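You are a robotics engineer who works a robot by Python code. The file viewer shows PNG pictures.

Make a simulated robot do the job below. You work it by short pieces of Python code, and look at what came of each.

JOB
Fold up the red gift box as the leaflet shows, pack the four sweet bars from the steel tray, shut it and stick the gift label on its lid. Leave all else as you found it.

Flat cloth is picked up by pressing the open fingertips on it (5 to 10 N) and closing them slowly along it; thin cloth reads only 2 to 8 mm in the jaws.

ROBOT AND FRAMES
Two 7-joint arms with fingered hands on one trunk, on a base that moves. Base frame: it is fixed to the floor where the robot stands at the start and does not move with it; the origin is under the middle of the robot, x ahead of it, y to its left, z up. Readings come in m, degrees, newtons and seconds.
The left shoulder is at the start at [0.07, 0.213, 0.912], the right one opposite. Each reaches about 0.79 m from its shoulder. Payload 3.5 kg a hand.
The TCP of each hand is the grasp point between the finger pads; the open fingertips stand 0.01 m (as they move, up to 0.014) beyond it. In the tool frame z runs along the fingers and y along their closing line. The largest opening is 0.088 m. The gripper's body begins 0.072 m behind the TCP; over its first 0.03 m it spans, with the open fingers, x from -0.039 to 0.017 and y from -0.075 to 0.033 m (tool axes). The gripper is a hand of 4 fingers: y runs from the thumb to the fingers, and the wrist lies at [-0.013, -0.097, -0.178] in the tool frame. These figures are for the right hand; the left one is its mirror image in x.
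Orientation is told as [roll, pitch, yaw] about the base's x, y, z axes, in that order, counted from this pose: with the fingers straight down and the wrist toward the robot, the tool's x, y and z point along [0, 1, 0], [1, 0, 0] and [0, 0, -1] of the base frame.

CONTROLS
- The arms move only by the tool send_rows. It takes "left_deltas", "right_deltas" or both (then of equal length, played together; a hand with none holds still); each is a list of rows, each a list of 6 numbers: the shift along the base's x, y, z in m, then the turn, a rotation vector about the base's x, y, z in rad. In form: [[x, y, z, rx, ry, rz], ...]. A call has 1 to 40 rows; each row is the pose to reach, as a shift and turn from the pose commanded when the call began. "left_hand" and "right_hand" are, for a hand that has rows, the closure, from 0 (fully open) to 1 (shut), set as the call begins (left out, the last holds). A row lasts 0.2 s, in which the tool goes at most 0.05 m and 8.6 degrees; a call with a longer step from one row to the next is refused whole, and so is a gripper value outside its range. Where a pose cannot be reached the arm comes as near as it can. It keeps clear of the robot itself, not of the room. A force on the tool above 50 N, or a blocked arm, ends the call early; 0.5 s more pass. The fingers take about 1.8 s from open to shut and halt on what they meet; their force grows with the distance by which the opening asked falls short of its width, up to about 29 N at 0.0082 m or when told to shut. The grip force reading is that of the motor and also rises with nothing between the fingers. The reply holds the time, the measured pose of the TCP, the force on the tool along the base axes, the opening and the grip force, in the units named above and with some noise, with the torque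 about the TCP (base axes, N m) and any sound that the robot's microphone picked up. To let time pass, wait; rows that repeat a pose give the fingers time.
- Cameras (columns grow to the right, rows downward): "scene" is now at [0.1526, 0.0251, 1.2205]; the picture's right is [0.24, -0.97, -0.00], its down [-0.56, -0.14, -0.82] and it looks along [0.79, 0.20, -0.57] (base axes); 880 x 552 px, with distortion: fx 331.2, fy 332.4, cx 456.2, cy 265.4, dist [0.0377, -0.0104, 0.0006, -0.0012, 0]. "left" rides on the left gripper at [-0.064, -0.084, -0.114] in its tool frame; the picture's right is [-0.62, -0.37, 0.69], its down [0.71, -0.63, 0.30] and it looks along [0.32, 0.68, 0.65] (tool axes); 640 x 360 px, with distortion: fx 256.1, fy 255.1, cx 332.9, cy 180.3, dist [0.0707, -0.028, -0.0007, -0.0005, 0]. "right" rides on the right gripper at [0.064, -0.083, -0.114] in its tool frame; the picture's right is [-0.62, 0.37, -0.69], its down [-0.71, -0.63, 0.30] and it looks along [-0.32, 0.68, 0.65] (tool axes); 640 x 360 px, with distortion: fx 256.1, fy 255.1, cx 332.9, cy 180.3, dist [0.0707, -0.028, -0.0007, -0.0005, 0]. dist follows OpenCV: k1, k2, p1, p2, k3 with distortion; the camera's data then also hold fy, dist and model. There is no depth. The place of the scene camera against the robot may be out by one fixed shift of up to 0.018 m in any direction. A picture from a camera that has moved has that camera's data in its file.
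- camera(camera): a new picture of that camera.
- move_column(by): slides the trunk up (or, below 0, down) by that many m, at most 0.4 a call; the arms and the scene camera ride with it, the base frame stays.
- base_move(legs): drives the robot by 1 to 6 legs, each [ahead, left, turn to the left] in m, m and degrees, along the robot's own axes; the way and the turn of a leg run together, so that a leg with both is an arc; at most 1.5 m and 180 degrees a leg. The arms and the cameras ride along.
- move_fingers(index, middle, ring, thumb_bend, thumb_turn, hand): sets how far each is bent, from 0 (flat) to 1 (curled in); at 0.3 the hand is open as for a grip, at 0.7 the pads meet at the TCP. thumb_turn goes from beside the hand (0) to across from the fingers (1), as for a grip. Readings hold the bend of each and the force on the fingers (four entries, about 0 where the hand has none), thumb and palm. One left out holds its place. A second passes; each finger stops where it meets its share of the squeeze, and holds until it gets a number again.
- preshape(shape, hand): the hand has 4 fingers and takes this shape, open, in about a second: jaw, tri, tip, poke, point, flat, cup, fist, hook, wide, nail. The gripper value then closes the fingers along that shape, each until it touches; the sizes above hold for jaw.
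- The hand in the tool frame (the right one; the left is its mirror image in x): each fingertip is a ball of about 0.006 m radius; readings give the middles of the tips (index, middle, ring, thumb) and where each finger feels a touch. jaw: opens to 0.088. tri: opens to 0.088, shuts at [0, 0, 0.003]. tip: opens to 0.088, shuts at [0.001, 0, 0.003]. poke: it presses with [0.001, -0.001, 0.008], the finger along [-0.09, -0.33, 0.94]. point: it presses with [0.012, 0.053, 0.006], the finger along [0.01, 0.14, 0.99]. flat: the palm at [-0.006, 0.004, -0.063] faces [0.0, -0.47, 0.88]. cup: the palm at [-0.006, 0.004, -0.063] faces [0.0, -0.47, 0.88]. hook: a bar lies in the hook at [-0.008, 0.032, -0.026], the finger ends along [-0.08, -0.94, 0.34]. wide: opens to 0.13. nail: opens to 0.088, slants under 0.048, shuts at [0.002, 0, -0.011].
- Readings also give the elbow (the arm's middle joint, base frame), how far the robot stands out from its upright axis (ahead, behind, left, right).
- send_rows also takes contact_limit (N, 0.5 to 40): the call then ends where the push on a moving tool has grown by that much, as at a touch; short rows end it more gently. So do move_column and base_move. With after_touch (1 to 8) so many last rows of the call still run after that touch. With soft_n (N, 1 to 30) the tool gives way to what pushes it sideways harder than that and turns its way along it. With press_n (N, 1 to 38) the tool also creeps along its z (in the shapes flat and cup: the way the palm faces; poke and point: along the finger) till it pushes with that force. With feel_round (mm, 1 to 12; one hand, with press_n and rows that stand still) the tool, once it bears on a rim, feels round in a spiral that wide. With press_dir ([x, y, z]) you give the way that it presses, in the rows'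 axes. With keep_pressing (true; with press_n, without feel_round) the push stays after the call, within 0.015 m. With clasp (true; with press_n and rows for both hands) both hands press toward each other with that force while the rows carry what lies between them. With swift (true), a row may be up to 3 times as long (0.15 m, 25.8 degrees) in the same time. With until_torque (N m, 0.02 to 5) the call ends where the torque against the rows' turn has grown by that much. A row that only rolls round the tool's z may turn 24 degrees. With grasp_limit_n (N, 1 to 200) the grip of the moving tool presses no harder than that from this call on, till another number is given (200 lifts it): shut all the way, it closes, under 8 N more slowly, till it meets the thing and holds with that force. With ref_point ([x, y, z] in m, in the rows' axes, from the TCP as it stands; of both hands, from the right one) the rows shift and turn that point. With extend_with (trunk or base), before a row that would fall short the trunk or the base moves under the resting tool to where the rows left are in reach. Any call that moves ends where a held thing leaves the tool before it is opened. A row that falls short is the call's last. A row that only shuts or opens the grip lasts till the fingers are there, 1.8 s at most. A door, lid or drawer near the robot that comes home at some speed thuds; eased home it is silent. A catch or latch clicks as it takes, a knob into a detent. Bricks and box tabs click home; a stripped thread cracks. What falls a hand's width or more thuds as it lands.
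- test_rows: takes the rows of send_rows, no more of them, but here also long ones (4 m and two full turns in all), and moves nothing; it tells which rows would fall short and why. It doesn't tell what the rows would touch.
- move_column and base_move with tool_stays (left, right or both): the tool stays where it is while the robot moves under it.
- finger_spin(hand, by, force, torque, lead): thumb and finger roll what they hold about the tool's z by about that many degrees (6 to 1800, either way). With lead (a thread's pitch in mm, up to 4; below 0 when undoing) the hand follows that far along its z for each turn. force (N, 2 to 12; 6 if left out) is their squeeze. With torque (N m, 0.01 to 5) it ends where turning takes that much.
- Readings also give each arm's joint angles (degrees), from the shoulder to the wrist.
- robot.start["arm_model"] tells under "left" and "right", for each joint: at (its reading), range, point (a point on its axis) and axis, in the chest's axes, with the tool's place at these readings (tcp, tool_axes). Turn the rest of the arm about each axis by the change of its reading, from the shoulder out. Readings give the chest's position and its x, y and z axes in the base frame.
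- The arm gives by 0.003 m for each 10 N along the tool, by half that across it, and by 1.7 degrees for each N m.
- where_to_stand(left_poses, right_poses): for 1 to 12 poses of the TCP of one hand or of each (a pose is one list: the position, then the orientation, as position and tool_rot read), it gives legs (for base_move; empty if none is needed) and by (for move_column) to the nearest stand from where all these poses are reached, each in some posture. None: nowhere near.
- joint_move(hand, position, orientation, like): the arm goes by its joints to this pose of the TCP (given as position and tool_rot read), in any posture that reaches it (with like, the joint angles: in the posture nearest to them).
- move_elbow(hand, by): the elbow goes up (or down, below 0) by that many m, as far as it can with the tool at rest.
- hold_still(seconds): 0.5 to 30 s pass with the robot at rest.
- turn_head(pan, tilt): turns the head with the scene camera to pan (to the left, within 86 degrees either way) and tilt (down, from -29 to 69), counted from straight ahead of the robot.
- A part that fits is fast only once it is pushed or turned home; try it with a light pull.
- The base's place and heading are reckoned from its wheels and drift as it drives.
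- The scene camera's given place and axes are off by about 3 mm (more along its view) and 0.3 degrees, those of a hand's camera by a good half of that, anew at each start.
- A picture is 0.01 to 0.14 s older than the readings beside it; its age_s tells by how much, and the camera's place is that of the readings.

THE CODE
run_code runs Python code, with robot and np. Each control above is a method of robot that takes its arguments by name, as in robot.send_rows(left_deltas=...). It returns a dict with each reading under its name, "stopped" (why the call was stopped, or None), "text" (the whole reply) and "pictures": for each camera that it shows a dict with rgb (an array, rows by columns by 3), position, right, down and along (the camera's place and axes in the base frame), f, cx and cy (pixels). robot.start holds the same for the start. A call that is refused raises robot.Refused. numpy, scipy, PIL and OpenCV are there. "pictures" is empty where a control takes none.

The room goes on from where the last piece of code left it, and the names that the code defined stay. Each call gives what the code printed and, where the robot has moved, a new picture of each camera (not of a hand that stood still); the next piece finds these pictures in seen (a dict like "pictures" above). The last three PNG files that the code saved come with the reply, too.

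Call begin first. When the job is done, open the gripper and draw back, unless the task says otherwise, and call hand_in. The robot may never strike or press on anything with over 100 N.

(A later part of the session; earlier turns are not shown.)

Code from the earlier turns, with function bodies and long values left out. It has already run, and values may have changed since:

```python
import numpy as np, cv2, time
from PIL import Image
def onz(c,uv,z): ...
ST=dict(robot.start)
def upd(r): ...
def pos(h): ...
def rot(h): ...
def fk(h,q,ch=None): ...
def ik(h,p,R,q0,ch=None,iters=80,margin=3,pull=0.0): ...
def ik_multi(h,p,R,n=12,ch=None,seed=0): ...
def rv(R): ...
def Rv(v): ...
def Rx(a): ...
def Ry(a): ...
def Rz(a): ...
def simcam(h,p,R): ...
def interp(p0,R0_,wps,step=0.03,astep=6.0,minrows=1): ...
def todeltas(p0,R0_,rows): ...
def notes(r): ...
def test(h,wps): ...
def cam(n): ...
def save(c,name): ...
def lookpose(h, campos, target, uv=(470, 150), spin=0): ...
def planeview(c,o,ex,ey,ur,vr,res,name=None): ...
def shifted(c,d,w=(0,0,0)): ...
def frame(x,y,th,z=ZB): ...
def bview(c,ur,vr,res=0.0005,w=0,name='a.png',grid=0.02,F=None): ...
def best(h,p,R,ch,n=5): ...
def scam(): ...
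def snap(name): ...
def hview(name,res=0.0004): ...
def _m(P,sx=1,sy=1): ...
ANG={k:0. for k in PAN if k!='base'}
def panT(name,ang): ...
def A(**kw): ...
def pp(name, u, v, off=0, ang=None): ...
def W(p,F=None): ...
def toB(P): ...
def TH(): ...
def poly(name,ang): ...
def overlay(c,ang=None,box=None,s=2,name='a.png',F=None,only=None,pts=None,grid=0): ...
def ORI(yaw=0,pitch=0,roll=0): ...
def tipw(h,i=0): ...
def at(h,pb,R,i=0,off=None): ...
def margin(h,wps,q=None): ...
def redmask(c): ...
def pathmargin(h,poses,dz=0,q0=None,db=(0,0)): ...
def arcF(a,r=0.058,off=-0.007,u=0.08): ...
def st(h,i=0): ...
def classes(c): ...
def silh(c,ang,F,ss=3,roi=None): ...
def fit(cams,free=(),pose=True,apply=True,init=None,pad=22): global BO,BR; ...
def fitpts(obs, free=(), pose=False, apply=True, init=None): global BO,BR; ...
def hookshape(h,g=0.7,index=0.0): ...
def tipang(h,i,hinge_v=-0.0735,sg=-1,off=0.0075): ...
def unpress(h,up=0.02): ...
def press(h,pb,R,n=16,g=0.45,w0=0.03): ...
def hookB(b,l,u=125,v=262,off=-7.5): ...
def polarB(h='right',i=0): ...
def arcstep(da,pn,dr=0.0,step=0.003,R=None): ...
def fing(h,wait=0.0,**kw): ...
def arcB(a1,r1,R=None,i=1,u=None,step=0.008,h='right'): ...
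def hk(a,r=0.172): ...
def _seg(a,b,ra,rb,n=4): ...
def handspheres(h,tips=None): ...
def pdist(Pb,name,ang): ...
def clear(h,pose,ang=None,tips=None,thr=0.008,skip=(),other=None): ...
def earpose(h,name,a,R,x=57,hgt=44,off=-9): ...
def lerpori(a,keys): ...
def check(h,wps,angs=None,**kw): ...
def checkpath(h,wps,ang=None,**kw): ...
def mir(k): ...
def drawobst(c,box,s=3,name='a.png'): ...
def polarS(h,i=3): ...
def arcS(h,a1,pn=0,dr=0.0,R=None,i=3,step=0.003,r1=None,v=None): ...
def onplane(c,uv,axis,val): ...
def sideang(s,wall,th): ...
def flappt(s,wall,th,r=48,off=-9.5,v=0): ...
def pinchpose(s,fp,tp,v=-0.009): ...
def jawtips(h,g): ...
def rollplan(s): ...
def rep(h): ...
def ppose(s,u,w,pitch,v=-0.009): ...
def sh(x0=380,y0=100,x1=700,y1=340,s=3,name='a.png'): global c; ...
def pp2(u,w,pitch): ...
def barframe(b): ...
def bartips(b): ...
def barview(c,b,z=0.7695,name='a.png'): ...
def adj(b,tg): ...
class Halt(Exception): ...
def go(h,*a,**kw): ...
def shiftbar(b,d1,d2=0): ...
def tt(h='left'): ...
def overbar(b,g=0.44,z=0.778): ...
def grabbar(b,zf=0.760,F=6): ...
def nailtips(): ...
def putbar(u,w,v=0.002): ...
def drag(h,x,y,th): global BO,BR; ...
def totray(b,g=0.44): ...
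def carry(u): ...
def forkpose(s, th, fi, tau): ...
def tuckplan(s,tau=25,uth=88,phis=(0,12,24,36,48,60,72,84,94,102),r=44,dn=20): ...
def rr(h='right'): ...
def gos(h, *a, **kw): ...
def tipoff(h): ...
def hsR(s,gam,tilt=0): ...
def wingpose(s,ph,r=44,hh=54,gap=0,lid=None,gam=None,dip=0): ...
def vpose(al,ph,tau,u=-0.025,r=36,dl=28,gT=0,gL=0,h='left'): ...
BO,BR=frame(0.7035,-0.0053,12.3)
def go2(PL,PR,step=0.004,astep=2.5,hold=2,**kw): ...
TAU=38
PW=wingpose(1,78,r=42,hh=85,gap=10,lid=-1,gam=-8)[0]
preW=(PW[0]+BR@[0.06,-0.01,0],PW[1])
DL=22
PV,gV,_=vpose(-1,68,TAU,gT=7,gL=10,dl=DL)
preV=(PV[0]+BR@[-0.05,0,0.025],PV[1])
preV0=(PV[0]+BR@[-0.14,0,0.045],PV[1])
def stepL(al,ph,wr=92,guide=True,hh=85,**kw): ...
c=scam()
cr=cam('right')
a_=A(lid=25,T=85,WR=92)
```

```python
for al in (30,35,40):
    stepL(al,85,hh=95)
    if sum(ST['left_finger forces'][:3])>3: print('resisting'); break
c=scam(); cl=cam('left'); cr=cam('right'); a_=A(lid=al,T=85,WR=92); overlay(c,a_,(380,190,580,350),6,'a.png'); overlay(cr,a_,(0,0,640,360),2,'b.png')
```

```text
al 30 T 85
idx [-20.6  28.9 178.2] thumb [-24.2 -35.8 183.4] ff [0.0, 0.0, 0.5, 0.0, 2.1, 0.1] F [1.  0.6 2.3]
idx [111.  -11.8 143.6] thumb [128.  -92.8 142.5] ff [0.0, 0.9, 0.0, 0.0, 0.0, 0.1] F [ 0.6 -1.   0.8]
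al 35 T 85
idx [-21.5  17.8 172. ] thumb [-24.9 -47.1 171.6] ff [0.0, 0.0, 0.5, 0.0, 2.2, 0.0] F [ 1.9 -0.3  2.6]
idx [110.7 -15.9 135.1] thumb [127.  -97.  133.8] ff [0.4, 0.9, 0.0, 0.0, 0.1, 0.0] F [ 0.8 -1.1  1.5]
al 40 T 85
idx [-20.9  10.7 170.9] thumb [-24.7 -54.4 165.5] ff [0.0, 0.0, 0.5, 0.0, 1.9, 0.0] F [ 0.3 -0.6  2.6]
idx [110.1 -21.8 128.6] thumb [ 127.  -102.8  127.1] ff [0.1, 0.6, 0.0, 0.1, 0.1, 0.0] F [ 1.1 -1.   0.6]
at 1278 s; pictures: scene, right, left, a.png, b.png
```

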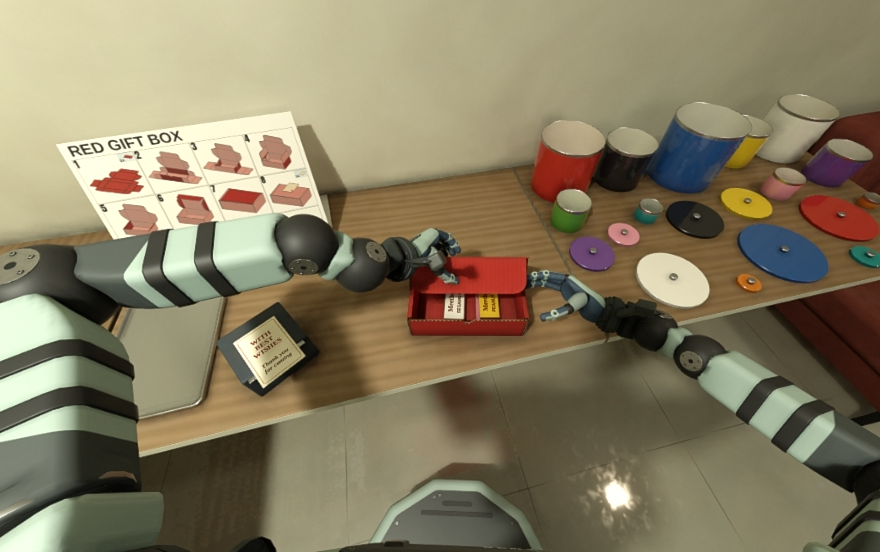

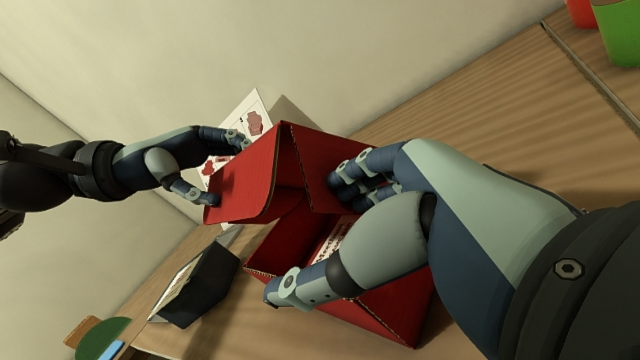

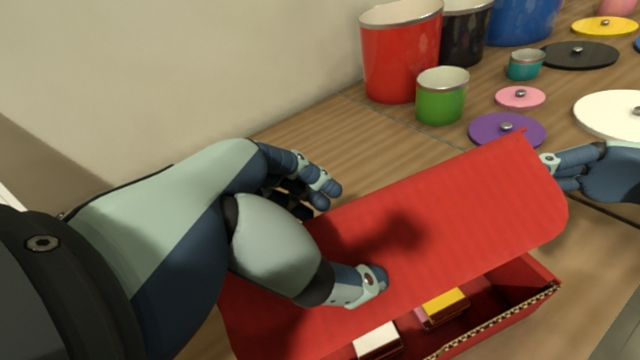

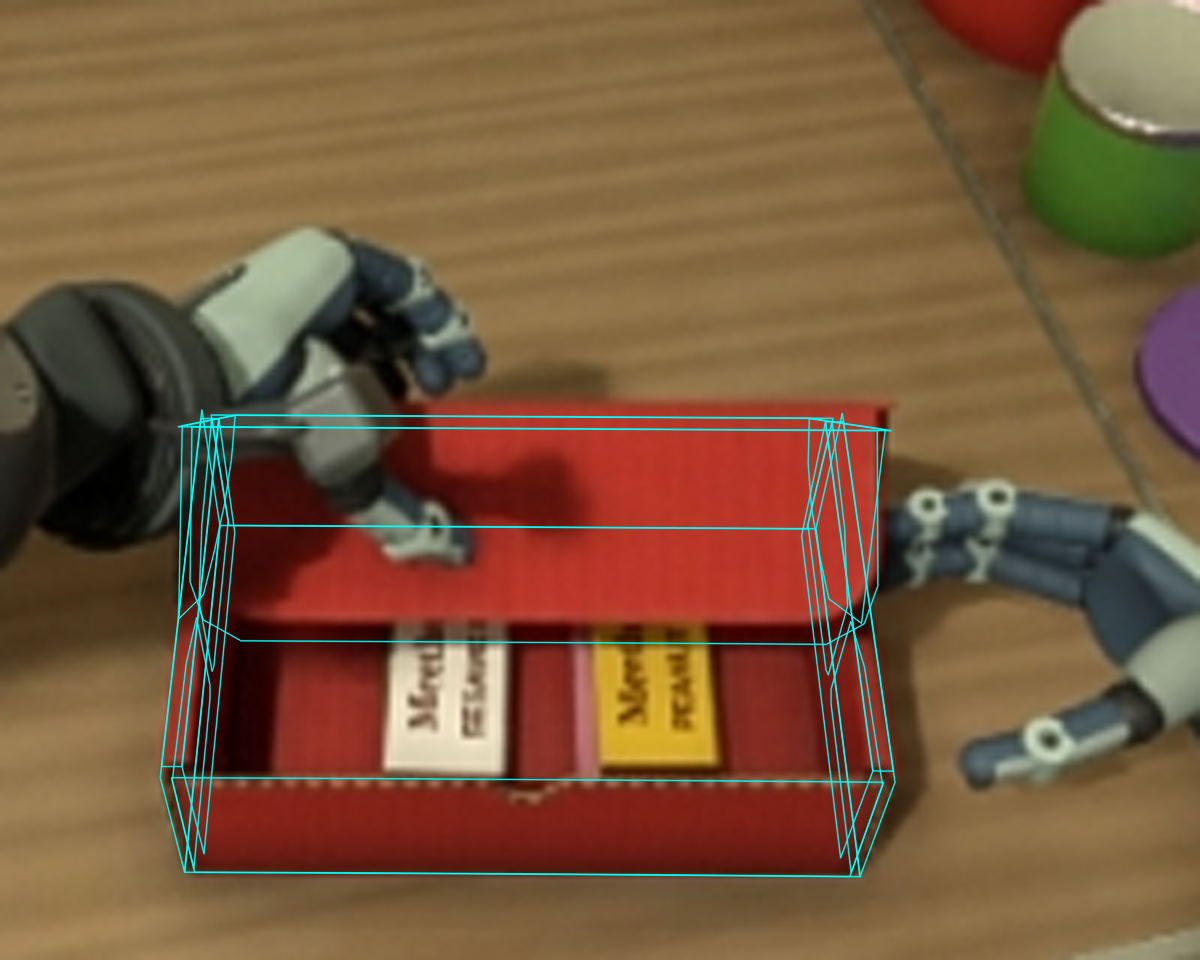

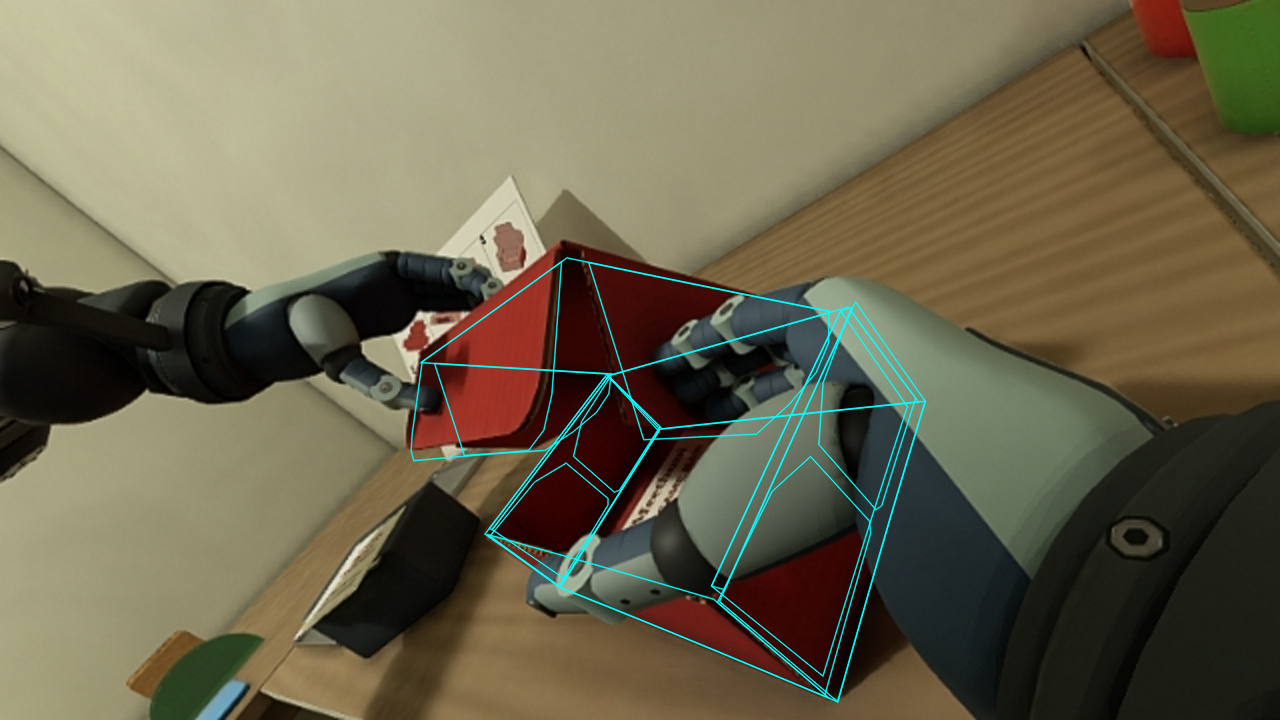

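```python
for al in (45,50):
    stepL(al,85,hh=105)
    if sum(ST['left_finger forces'][:3])>3: print('resisting'); break
gos('right',pos('right')+BR@[0.07,0,0.02],step=0.01); rr('left')
c=scam(); cl=cam('left'); cr=cam('right'); fit([c,cr],free=('lid','T','WR'),pose=False,apply=False,init={'lid':47,'T':85,'WR':88})
a_=A(lid=al-3,T=85,WR=89,WL=89); overlay(c,a_,(380,190,580,350),6,'a.png'); Image.fromarray(cr['rgb'][100:360,150:480]).resize((1320,1040),Image.LANCZOS).save('b.png')
```

```text
al 45 T 85
idx [-21.4   3.  164.2] thumb [-25.3 -60.1 153.1] ff [0.1, 0.1, 0.8, 0.0, 2.1, 0.0] F [-0.6 -0.6  2.4]
idx [111.5 -29.9 125.6] thumb [ 128.4 -110.9  124.3] ff [0.5, 0.5, 0.1, 0.0, 0.0, 0.0] F [ 0.6 -0.6 -0.3]
al 50 T 85
idx [-21.4  -7.6 156. ] thumb [-25.2 -70.5 138.9] ff [0.0, 0.0, 0.6, 0.0, 2.6, 0.0] F [0.  0.2 2.3]
idx [110.8 -35.8 116.4] thumb [ 127.7 -116.8  115.2] ff [0.4, 0.4, 0.0, 0.1, 0.0, 0.0] F [ 1.6  0.3 -0.7]
idx [-21.4  -7.5 156.1] thumb [-25.2 -70.4 139. ] ff [0.0, 0.1, 0.7, 0.0, 2.8, 0.0] F [-0.6 -1.1  2.8]
fit: shift(box mm) [0. 0.] turn 0 {'lid': np.float64(49.6), 'T': np.float64(81.9), 'WR': np.float64(83.9)} cost 192.1
at 1283 s; pictures: scene, right, left, a.png, b.png
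```

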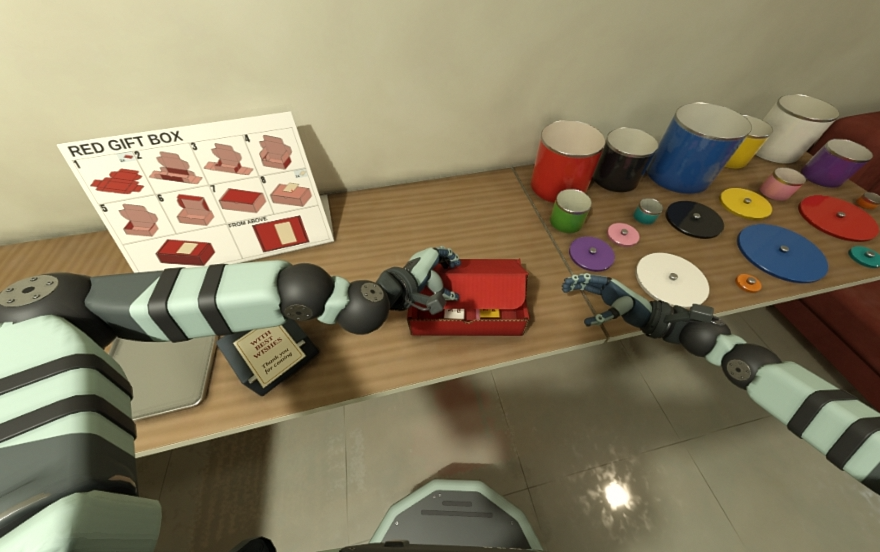

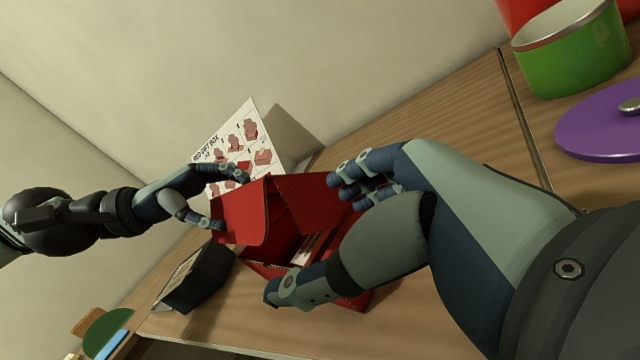

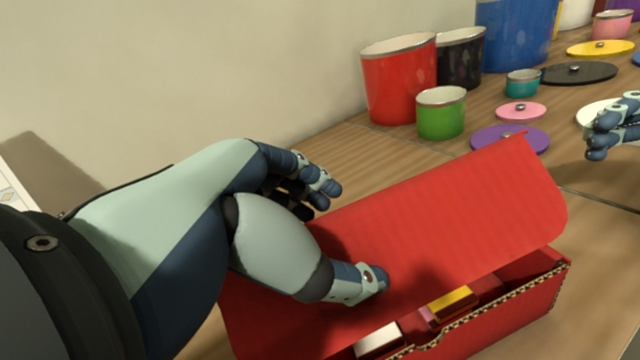

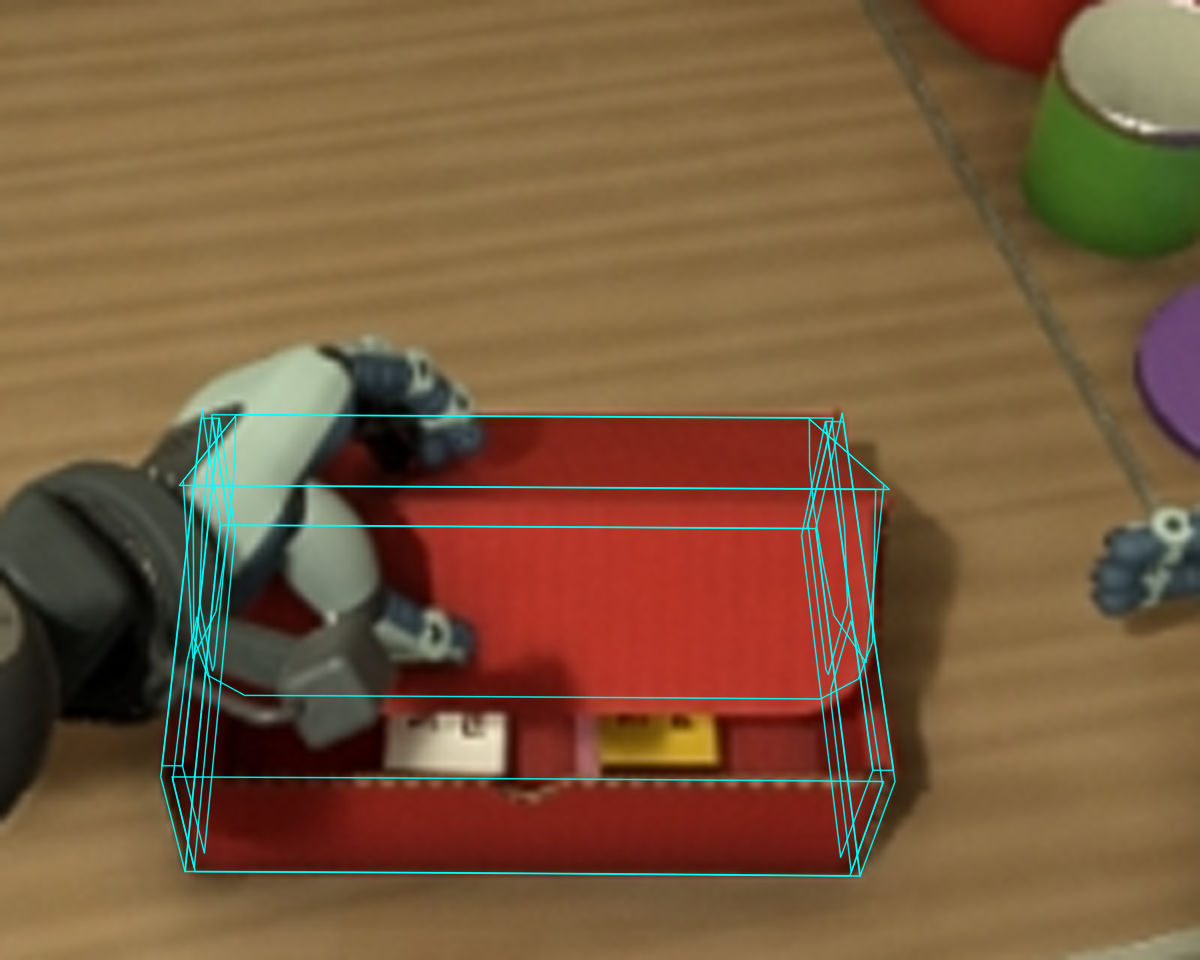

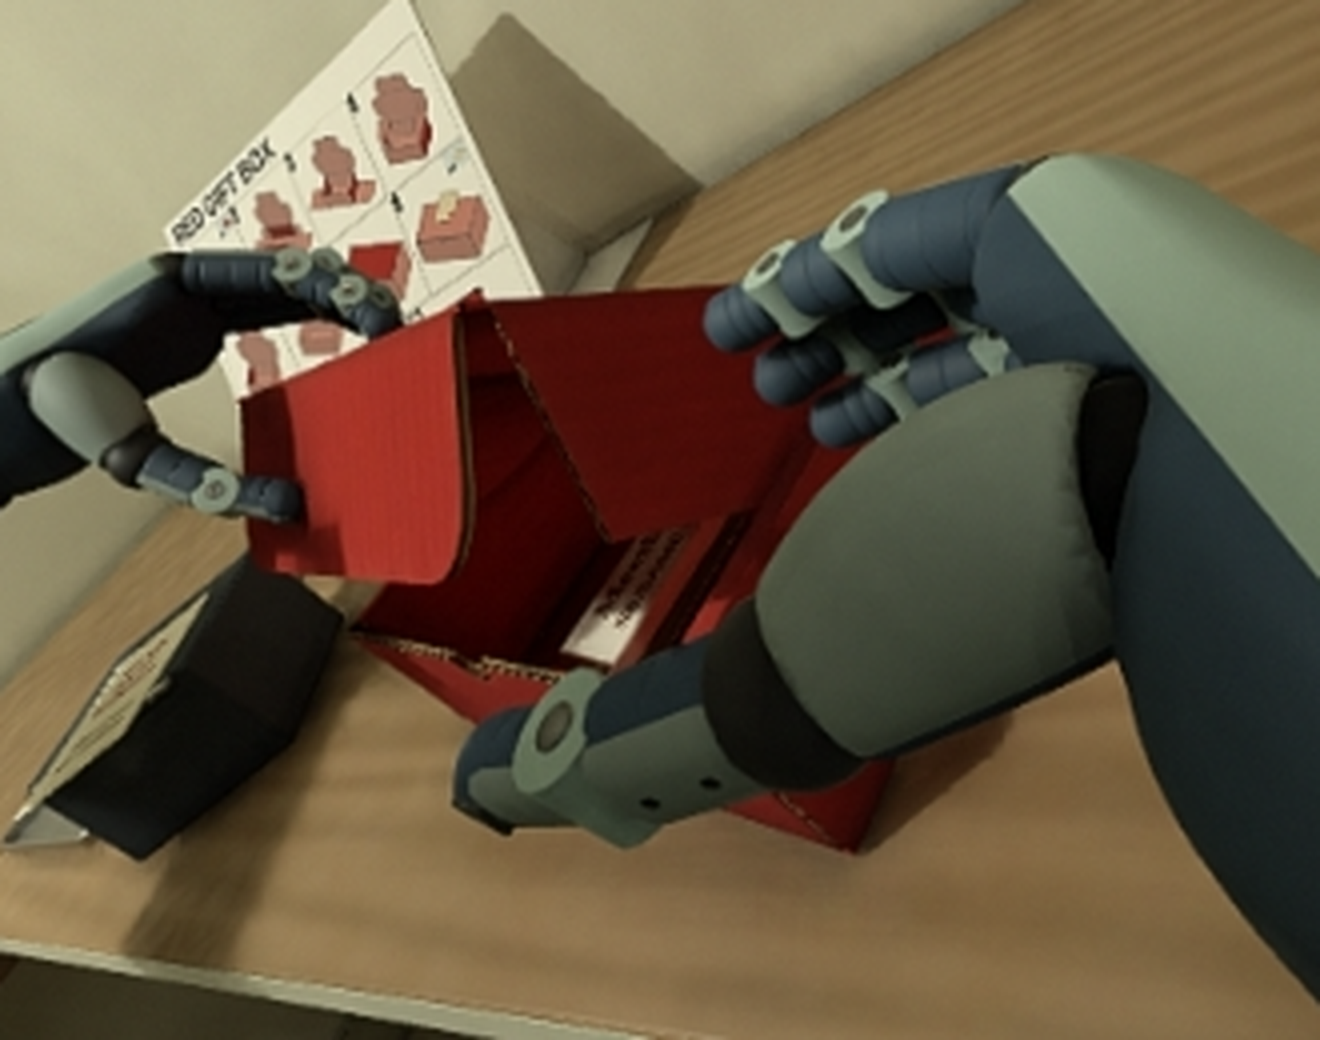

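```python
ANG.update(lid=49,T=83,WR=88,WL=88)
Tj=jawtips('right',0.85)
def bpose(R,u=0.01,w=0.045,gap=0.0): 
    Tw=(BR.T@R@Tj.T).T; i=np.argmin(Tw[:,1]); return (W(np.array([u,0.0765+0.006+gap,w])-Tw[i]),R)
for o_ in ((90,0,0),(90,-20,0),(95,-20,0),(90,-20,10),(90,-35,10),(80,-20,10),(70,-10,15),(90,-20,-10)):
    for u in (0.0,0.03):
        P=bpose(ORI(*o_),u); print(o_,u,clear('right',P,ANG,tips=Tj,thr=0.008),pathmargin('right',[(W([0.2,0.05,0.15]),P[1]),P])[0],[round(m) for m,q in ik_multi('right',*P,n=5)[:1]])
```

```text
(90, 0, 0) 0.0 {'index-B': -2.0, 'thumbtip-B': 3.9, 'indextip-B': -0.4, 'thumb-B': 2.9, 'index-lid': -1.9, 'thumbtip-lid': 7.9, 'thumb-lid': 3.8} 23 [22]
(90, 0, 0) 0.03 {'index-B': -2.0, 'thumbtip-B': 3.9, 'indextip-B': -0.4, 'thumb-B': 2.9, 'index-lid': -1.9, 'thumbtip-lid': 7.9, 'thumb-lid': 3.8} 27 [27]
(90, -20, 0) 0.0 {'index-B': -1.9, 'thenar-B': 5.1, 'thumbtip-B': 3.8, 'indextip-B': -0.4, 'thumb-B': 1.9, 'index-lid': -0.8, 'thenar-lid': 4.7, 'thumb-lid': 2.2} 24 [24]
(90, -20, 0) 0.03 {'index-B': -1.9, 'thenar-B': 5.1, 'thumbtip-B': 3.8, 'indextip-B': -0.4, 'thumb-B': 1.9, 'index-lid': -0.8, 'thenar-lid': 4.7, 'thumb-lid': 2.2, 'thenar-WR': 7.4} 25 [25]
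(95, -20, 0) 0.0 {'index-B': -2.2, 'thumbtip-B': 6.8, 'indextip-B': -0.6, 'thumb-B': 6.7, 'index-lid': -1.0, 'thumb-lid': 7.7} -1 []
(95, -20, 0) 0.03 {'index-B': -2.2, 'thumbtip-B': 6.8, 'indextip-B': -0.6, 'thumb-B': 6.7, 'index-lid': -1.0, 'thumb-lid': 7.7} -1 []
(90, -20, 10) 0.0 {'index-B': 1.1, 'thumbtip-B': 4.8, 'indextip-B': 0.3, 'thumb-B': 6.6, 'index-lid': 2.5} -1 []
(90, -20, 10) 0.03 {'index-B': 1.1, 'thumbtip-B': 4.8, 'indextip-B': 0.3, 'thumb-B': 6.6, 'index-lid': 2.5} -1 []
(90, -35, 10) 0.0 {'index-B': 1.1, 'thumbtip-B': 4.8, 'indextip-B': 0.3, 'thumb-B': 6.5, 'index-lid': 2.5} -1 []
(90, -35, 10) 0.03 {'index-B': 1.1, 'thumbtip-B': 4.8, 'indextip-B': 0.3, 'thumb-B': 6.5, 'index-lid': 2.5} -1 []
(80, -20, 10) 0.0 {'index-B': 1.7, 'thenar-B': 2.7, 'thumbtip-B': -0.2, 'indextip-B': 0.3, 'thumb-B': -1.5, 'index-lid': 3.0, 'thenar-lid': 2.2, 'thumb-lid': -1.1} 16 [16]
(80, -20, 10) 0.03 {'index-B': 1.7, 'thenar-B': 2.7, 'thumbtip-B': -0.2, 'indextip-B': 0.3, 'thumb-B': -1.5, 'thenar-RR': 6.5, 'thenar-IR': 6.7, 'thumb-IR': 7.1, 'index-lid': 3.0, 'thenar-lid': 2.2, 'thumb-lid': -1.1, 'thenar-WR': 4.8, 'thumb-WR': 5.0} 17 [17]
(70, -10, 15) 0.0 {'index-B': 7.9, 'thumbtip-B': -1.5, 'indextip-B': 4.1, 'thumb-B': -2.9, 'thumbtip-lid': 6.6, 'thumb-lid': -2.4} 22 [22]
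(70, -10, 15) 0.03 {'index-B': 7.9, 'thumbtip-B': -1.5, 'indextip-B': 4.1, 'thumb-B': -2.9, 'thumbtip-lid': 6.6, 'thumb-lid': -2.4} 25 [26]
(90, -20, -10) 0.0 {'index-B': -5.3, 'thenar-B': 0.4, 'thumbtip-B': 1.1, 'indextip-B': -1.5, 'thumb-B': -5.7, 'index-lid': -4.6, 'thenar-lid': -2.3, 'thumb-lid': -5.9, 'cam-WR': 7.1} 42 [42]
(90, -20, -10) 0.03 {'index-B': -5.3, 'thenar-B': 0.4, 'thumbtip-B': 1.1, 'indextip-B': -1.5, 'thumb-B': -5.7, 'thenar-RR': 3.4, 'thumb-RR': 5.7, 'thenar-IR': 3.7, 'thumb-IR': 4.6, 'index-lid': -4.6, 'thenar-lid': -2.3, 'thumb-lid': -5.9, 'thenar-WR': 0.7, 'thumb-WR': 1.9} 45 [45]
at 1283 s; pictures: none, as the robot has not moved
```

```python
Rb_=ORI(88,-8,3)
Pb=bpose(Rb_,0.012,0.048,0.002)
wr=[(W([0.21,0.0,0.17]),ORI(70,-35)),(W([0.14,0.085,0.15]),Rb_),(Pb[0]+BR@[0.02,0.014,0.06],Rb_),(Pb[0]+BR@[0,0.012,0],Rb_)]
print(checkpath('right',wr+[Pb],tips=Tj,thr=0.012)); test('right',wr+[Pb])
go('right',wps=wr[:2],right_hand=0.85,step=0.02); go('right',wps=wr[2:],step=0.012); rr()
go('right',wps=[Pb],step=0.002,hold=3); rr(); rr('left'); print(ST['right_joint angles'])
c=scam(); overlay(c,ANG,(380,170,620,350),5,'a.png')
```

```text
({'index-B': 1.4, 'thumbtip-B': 5.4, 'indextip-B': 2.0, 'thumb-B': 4.6, 'index-lid': 2.0, 'thumb-lid': 5.0, 'thumbtip-lid': 10.4, 'indextip-lid': 10.8}, [32, 34, 37, 39, 42, 45, 48, 51, 53, 55, 50, 43, 39, 27, 24, 18, 11, 9, -1, 25])
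right hand would fall short: row 19 (row 19: the arm is stretched; short by 0.022 m and 0.0 degrees; another posture of the arm reaches the last pose; with extend_with the robot looks for a place from which the rows are in reach)
right fingertips at the last pose, as now bent (base frame): [[0.783, 0.028, 0.815], [0.798, 0.032, 0.814], [0.811, 0.034, 0.816], [0.803, -0.052, 0.803]]
right ['right hand out of reach, approached as far as the arm can: row 14 (row 14: the arm is stretched; short by 0.008 m and 0.0 degrees)']
Traceback (most recent call last):
  File "code171", line 5, in <module>
    go('right',wps=wr[:2],right_hand=0.85,step=0.02); go('right',wps=wr[2:],step=0.012); rr()
                                                      ~~^^^^^^^^^^^^^^^^^^^^^^^^^^^^^^^
  File "code118", line 8, in go
    if any('out of reach' in l for l in n): raise Halt('reach')
                                            ^^^^^^^^^^^^^^^^^^^
Halt: reach
at 1293 s; pictures: scene, right, left
```

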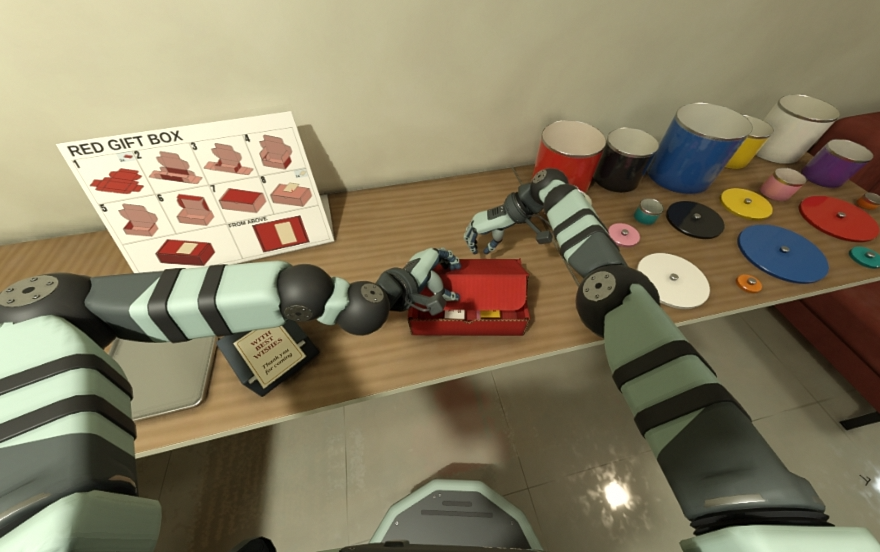

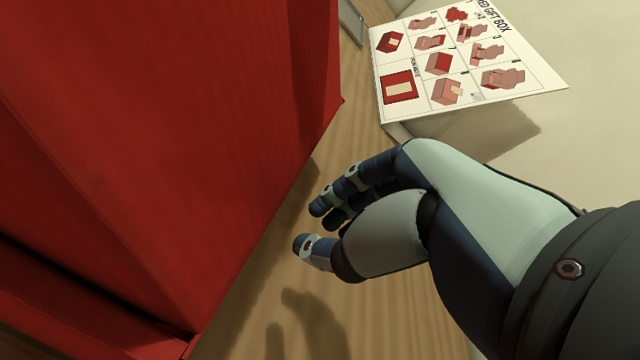

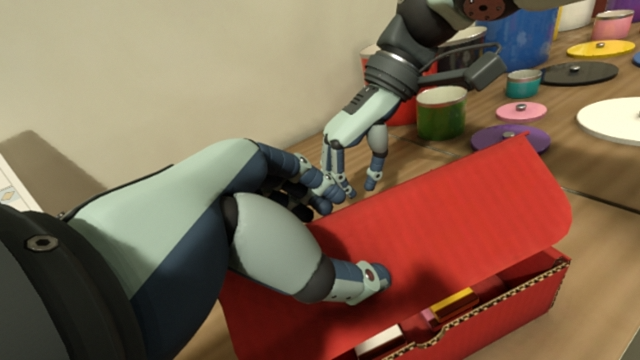

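```python
rr()
Pb=bpose(Rb_,0.018,0.050,0.002)
go('right',wps=[(Pb[0]+BR@[0,0.005,0],Rb_)],step=0.003,hold=3); rr()
go('right',wps=[Pb],step=0.001,hold=3); rr(); rr('left'); print(ST['right_joint angles'])
c=scam(); overlay(c,ANG,(380,170,620,350),5,'a.png')
```

```text
idx [16.4 96.9 64.5] thumb [ 42.3 102.   61.6] ff [0.1, 0.0, 0.0, 0.0, 0.1, 0.0] F [-0.  -0.5 -0.6]
idx [18.8 87.5 51. ] thumb [44.7 92.4 48.1] ff [0.0, 0.0, 0.1, 0.0, 0.0, 0.0] F [ 0.4 -0.2 -0.3]
idx [18.2 85.1 50.1] thumb [44.1 90.  47.2] ff [0.0, 0.1, 0.1, 0.0, 0.1, 0.1] F [-0.6 -0.3 -1.2]
idx [-22.1 -12.2 154.6] thumb [-24.8 -69.  140.2] ff [0.0, 0.3, 0.0, 0.0, 2.0, 0.0] F [-0.3 -2.1  1.6]
[88.7, 6.1, 45.0, 32.1, 0.3, -63.2, -93.6]
at 1296 s; pictures: scene, right, a.png
```

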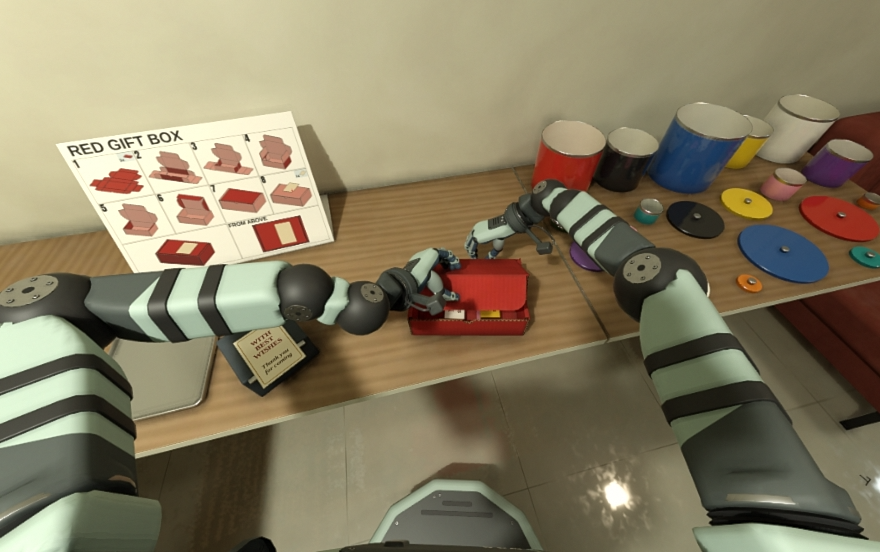

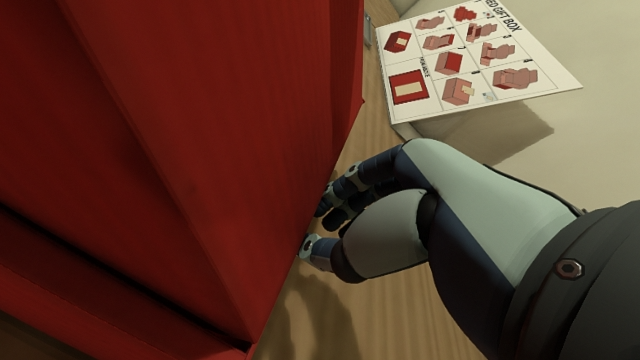

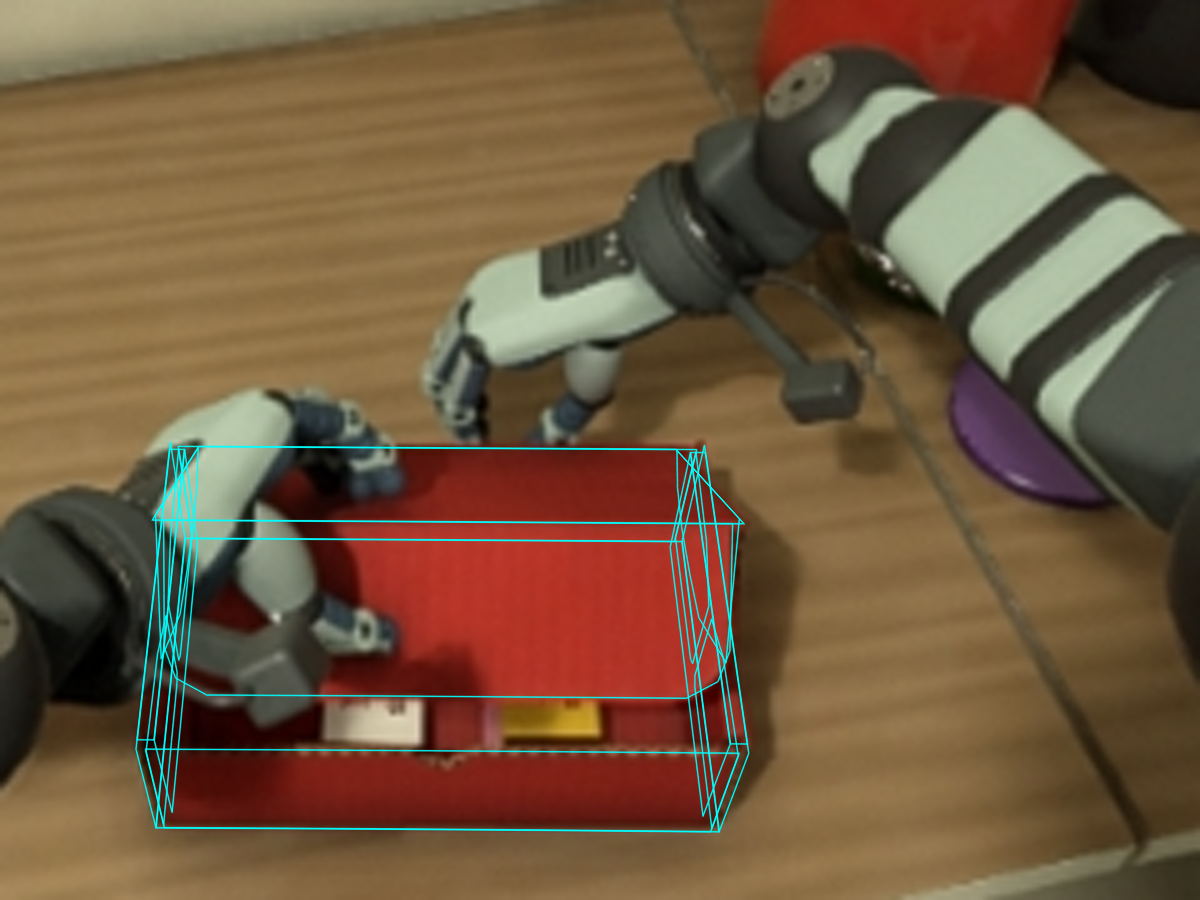

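```python
for al,ph in ((53,92),(56,99),(59,104),(61,105)):
    stepL(al,ph,guide=False)
c=scam(); cl=cam('left'); fit([c,cl],free=('lid','T'),pose=True,apply=False,init={'lid':60,'T':102})
a_=A(lid=60,T=102); overlay(c,a_,(380,190,580,350),6,'a.png'); overlay(cl,a_,(200,100,640,360),3,'b.png',only=('T','F','lid'))
```

```text
al 53 T 92
idx [-19.  -14.3 150.5] thumb [-23.5 -71.8 127.1] ff [0.0, 0.1, 0.0, 0.1, 2.6, 0.0] F [ 0.1 -2.2  1.1]
idx [18.1 84.9 50.1] thumb [44.1 89.8 47.2] ff [0.0, 0.0, 0.0, 0.0, 0.0, 0.0] F [-0.9  0.5  0.6]
al 56 T 99
idx [-20.2 -20.4 146. ] thumb [-22.4 -66.8 119.7] ff [0.0, 0.1, 0.0, 0.0, 2.8, 0.0] F [-0.  -1.5  1. ]
idx [17.  85.7 48.7] thumb [44.2 90.2 47.3] ff [1.7, 0.0, 0.0, 0.0, 0.1, 0.0] F [0.6 1.5 0.5]
al 59 T 104
idx [-20.2 -26.  143.3] thumb [-23.1 -73.2 109.7] ff [0.1, 0.0, 0.0, 0.0, 3.2, 0.1] F [ 0.6 -2.6  1.8]
idx [16.7 85.  48.9] thumb [43.9 89.5 47.5] ff [2.2, 0.0, 0.1, 0.0, 0.0, 0.0] F [1.1 1.8 0. ]
al 61 T 105
idx [-21.6 -25.7 139.4] thumb [-24.  -68.4 104.5] ff [0.1, 0.0, 0.0, 0.0, 3.6, 0.1] F [ 0.1 -3.5  2.6]
idx [17.  84.9 48.8] thumb [44.2 89.4 47.4] ff [2.4, 0.0, 0.0, 0.0, 0.1, 0.1] F [-0.3  2.   0.7]
fit: shift(box mm) [-2.8  4.1] turn -0.86 {'lid': np.float64(55.0), 'T': np.float64(92.6)} cost 854.3
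at 1301 s; pictures: scene, left, a.png, b.png
```

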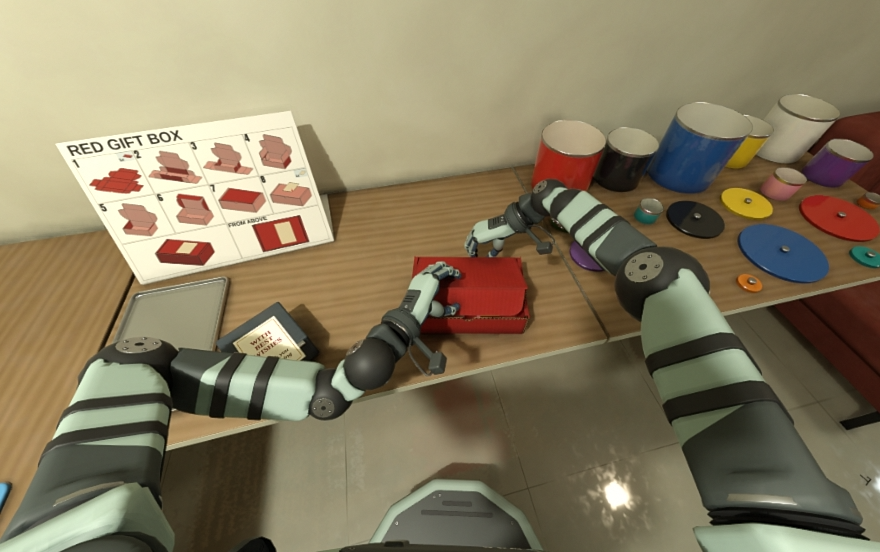

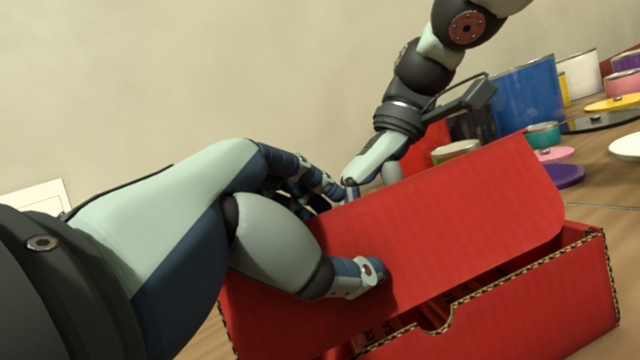

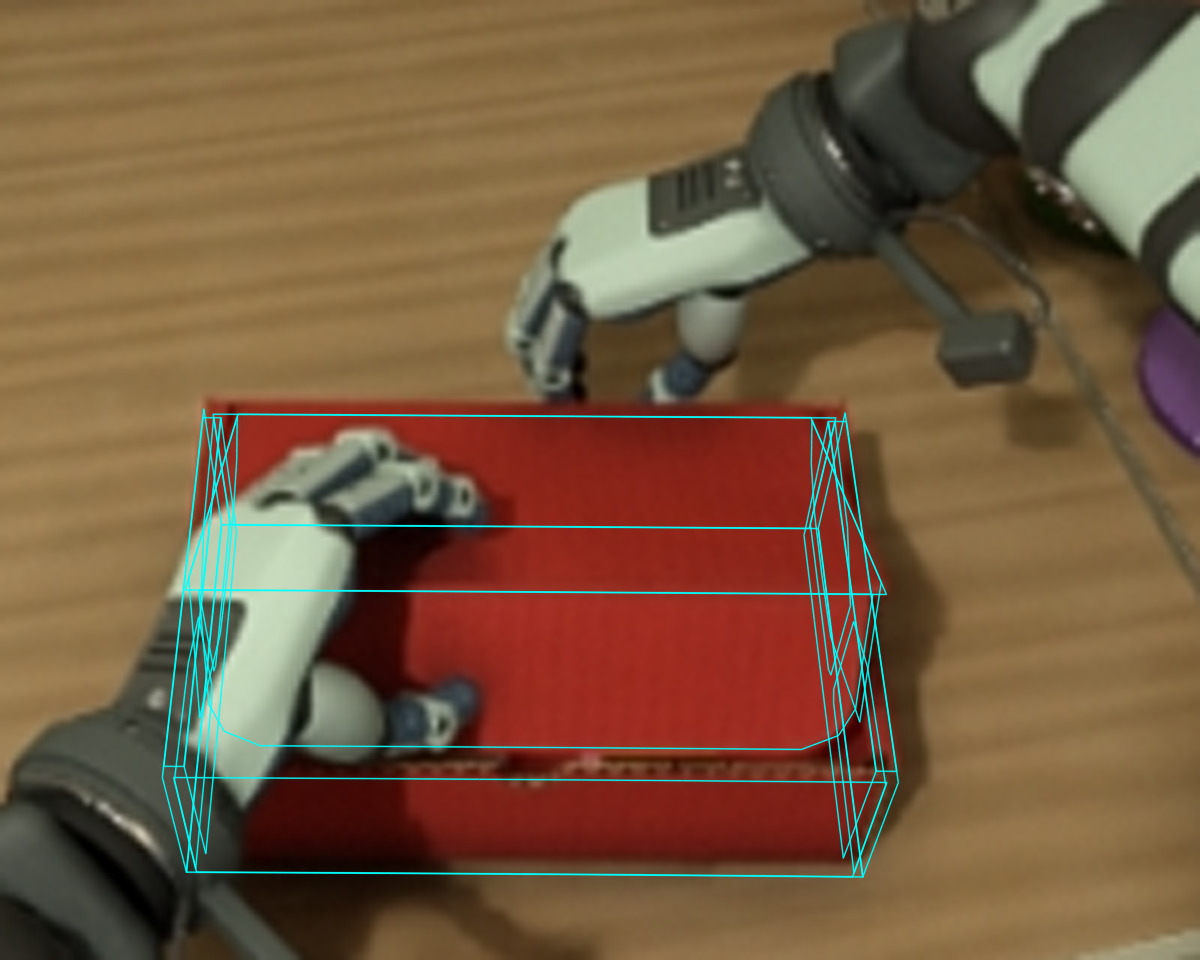

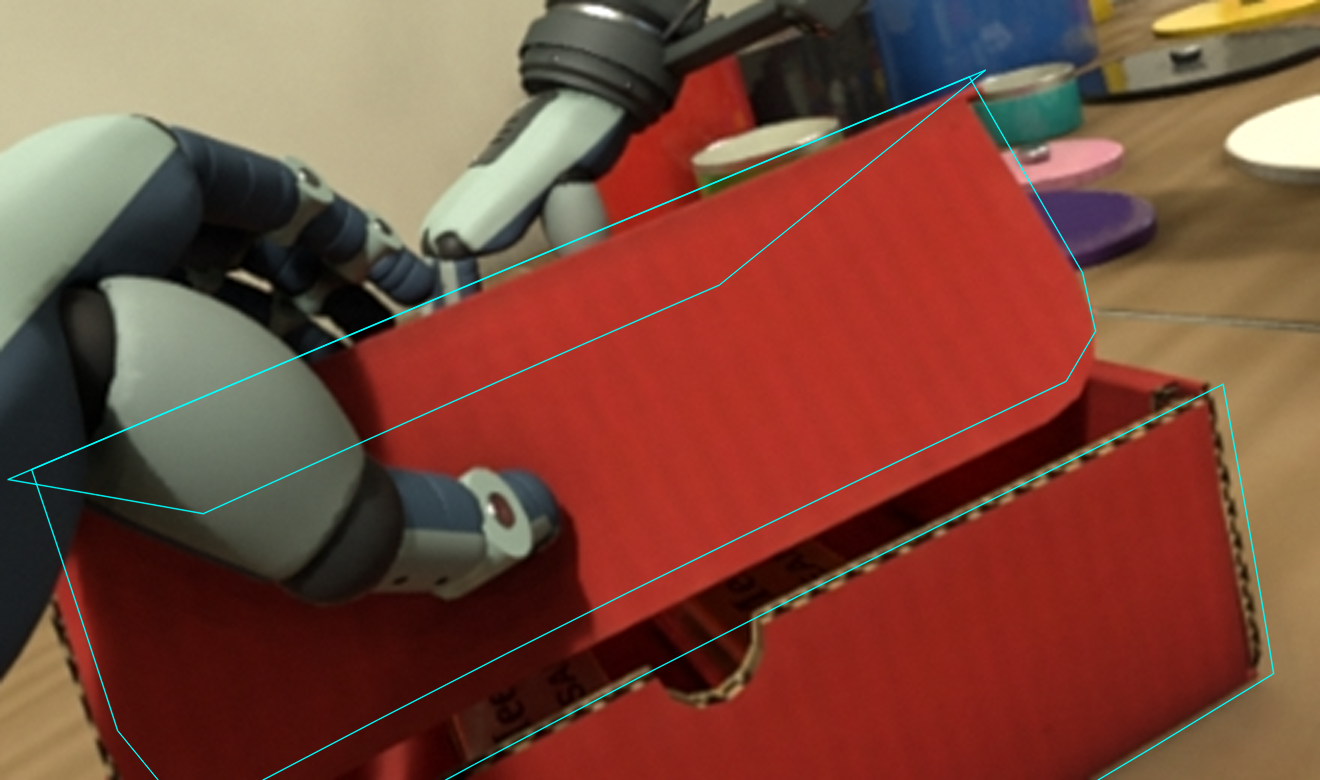

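```python
def line2d(obs):
    Am=[];bm=[]
    for c_,uv in obs:
        o_=np.array(c_['position']); q=onz(c_,uv,0.80); a=toB(o_)[1:]; d=(toB(q)-toB(o_))[1:]; d/=np.linalg.norm(d)
        n=np.array([-d[1],d[0]]); Am.append(n); bm.append(n@a)
    return np.round(np.linalg.lstsq(np.array(Am),np.array(bm),rcond=None)[0]*1000,1)
S=lambda x,y:(380+(x+.5)/6-.5,190+(y+.5)/6-.5); L=lambda x,y:(200+(x+.5)/3-.5,100+(y+.5)/3-.5)
print('tuck tip',line2d([(c,S(700,757)),(cl,L(800,540))]))
print('wall top',line2d([(c,S(700,769)),(cl,L(900,547))]))
print('crease',line2d([(c,S(700,590)),(cl,L(700,200))]))
print(toB(np.array(cl['position'])),toB(np.array(c['position'])))
Image.fromarray(c['rgb'][280:340,440:540]).resize((1200,720),Image.BICUBIC).save('a.png')
```

```text
tuck tip [-69.2  74.1]
wall top [-66.   60.6]
crease [-47.8 136.3]
[-0.0468 -0.1922  0.1762] [-0.0199 -0.3809  0.6306]
at 1301 s; pictures: a.png
```

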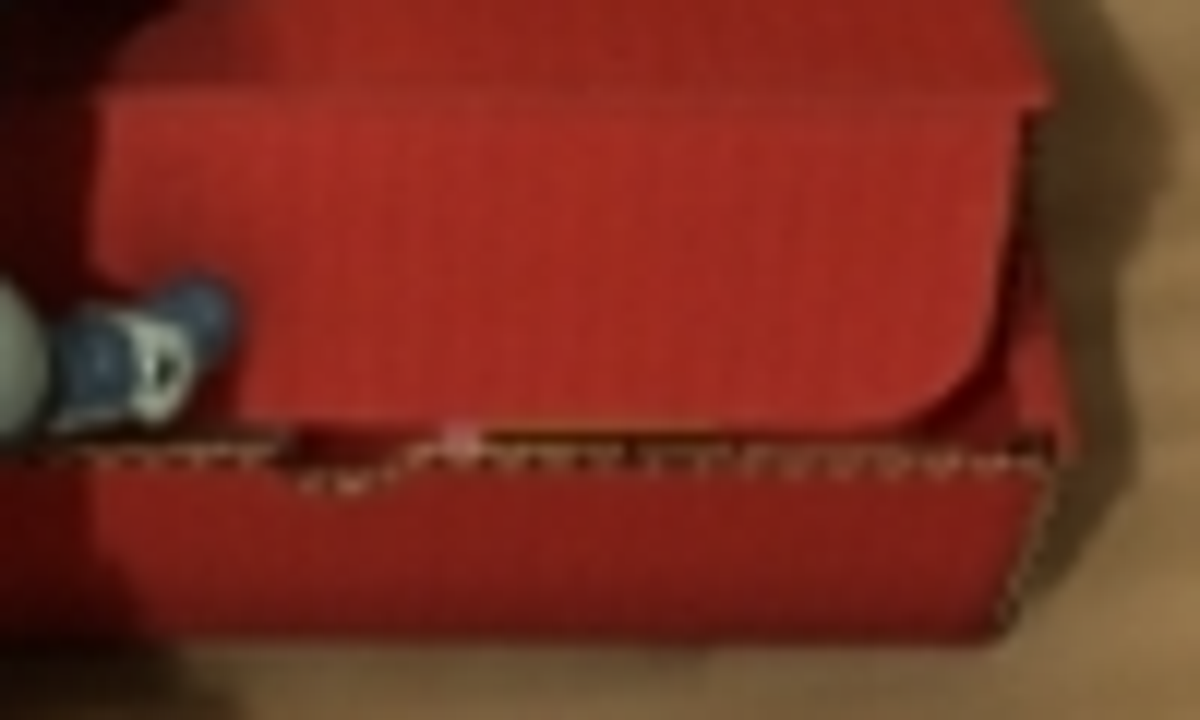

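```python
gos('left',pos('left')+BR@[0,0,-0.010],step=0.002,hold=3); rr('left'); rr()
def tl():
    global c,cl
    c=scam(); cl=cam('left')
    Image.fromarray(c['rgb'][280:340,440:540]).resize((1200,720),Image.BICUBIC).save('a.png'); Image.fromarray(cl['rgb'][120:360,300:640]).resize((1360,960),Image.BICUBIC).save('b.png')
tl()
```

```text
idx [-19.7 -23.9 131.1] thumb [-24.5 -66.1  96. ] ff [0.0, 0.1, 0.2, 0.0, 3.4, 0.0] F [ 0.1 -3.2  1.9]
idx [18.8 85.3 48.9] thumb [44.2 89.7 47.1] ff [3.0, 0.0, 0.0, 0.0, 0.1, 0.0] F [ 0.7  2.9 -0.5]
at 1303 s; pictures: scene, left, a.png, b.png
```

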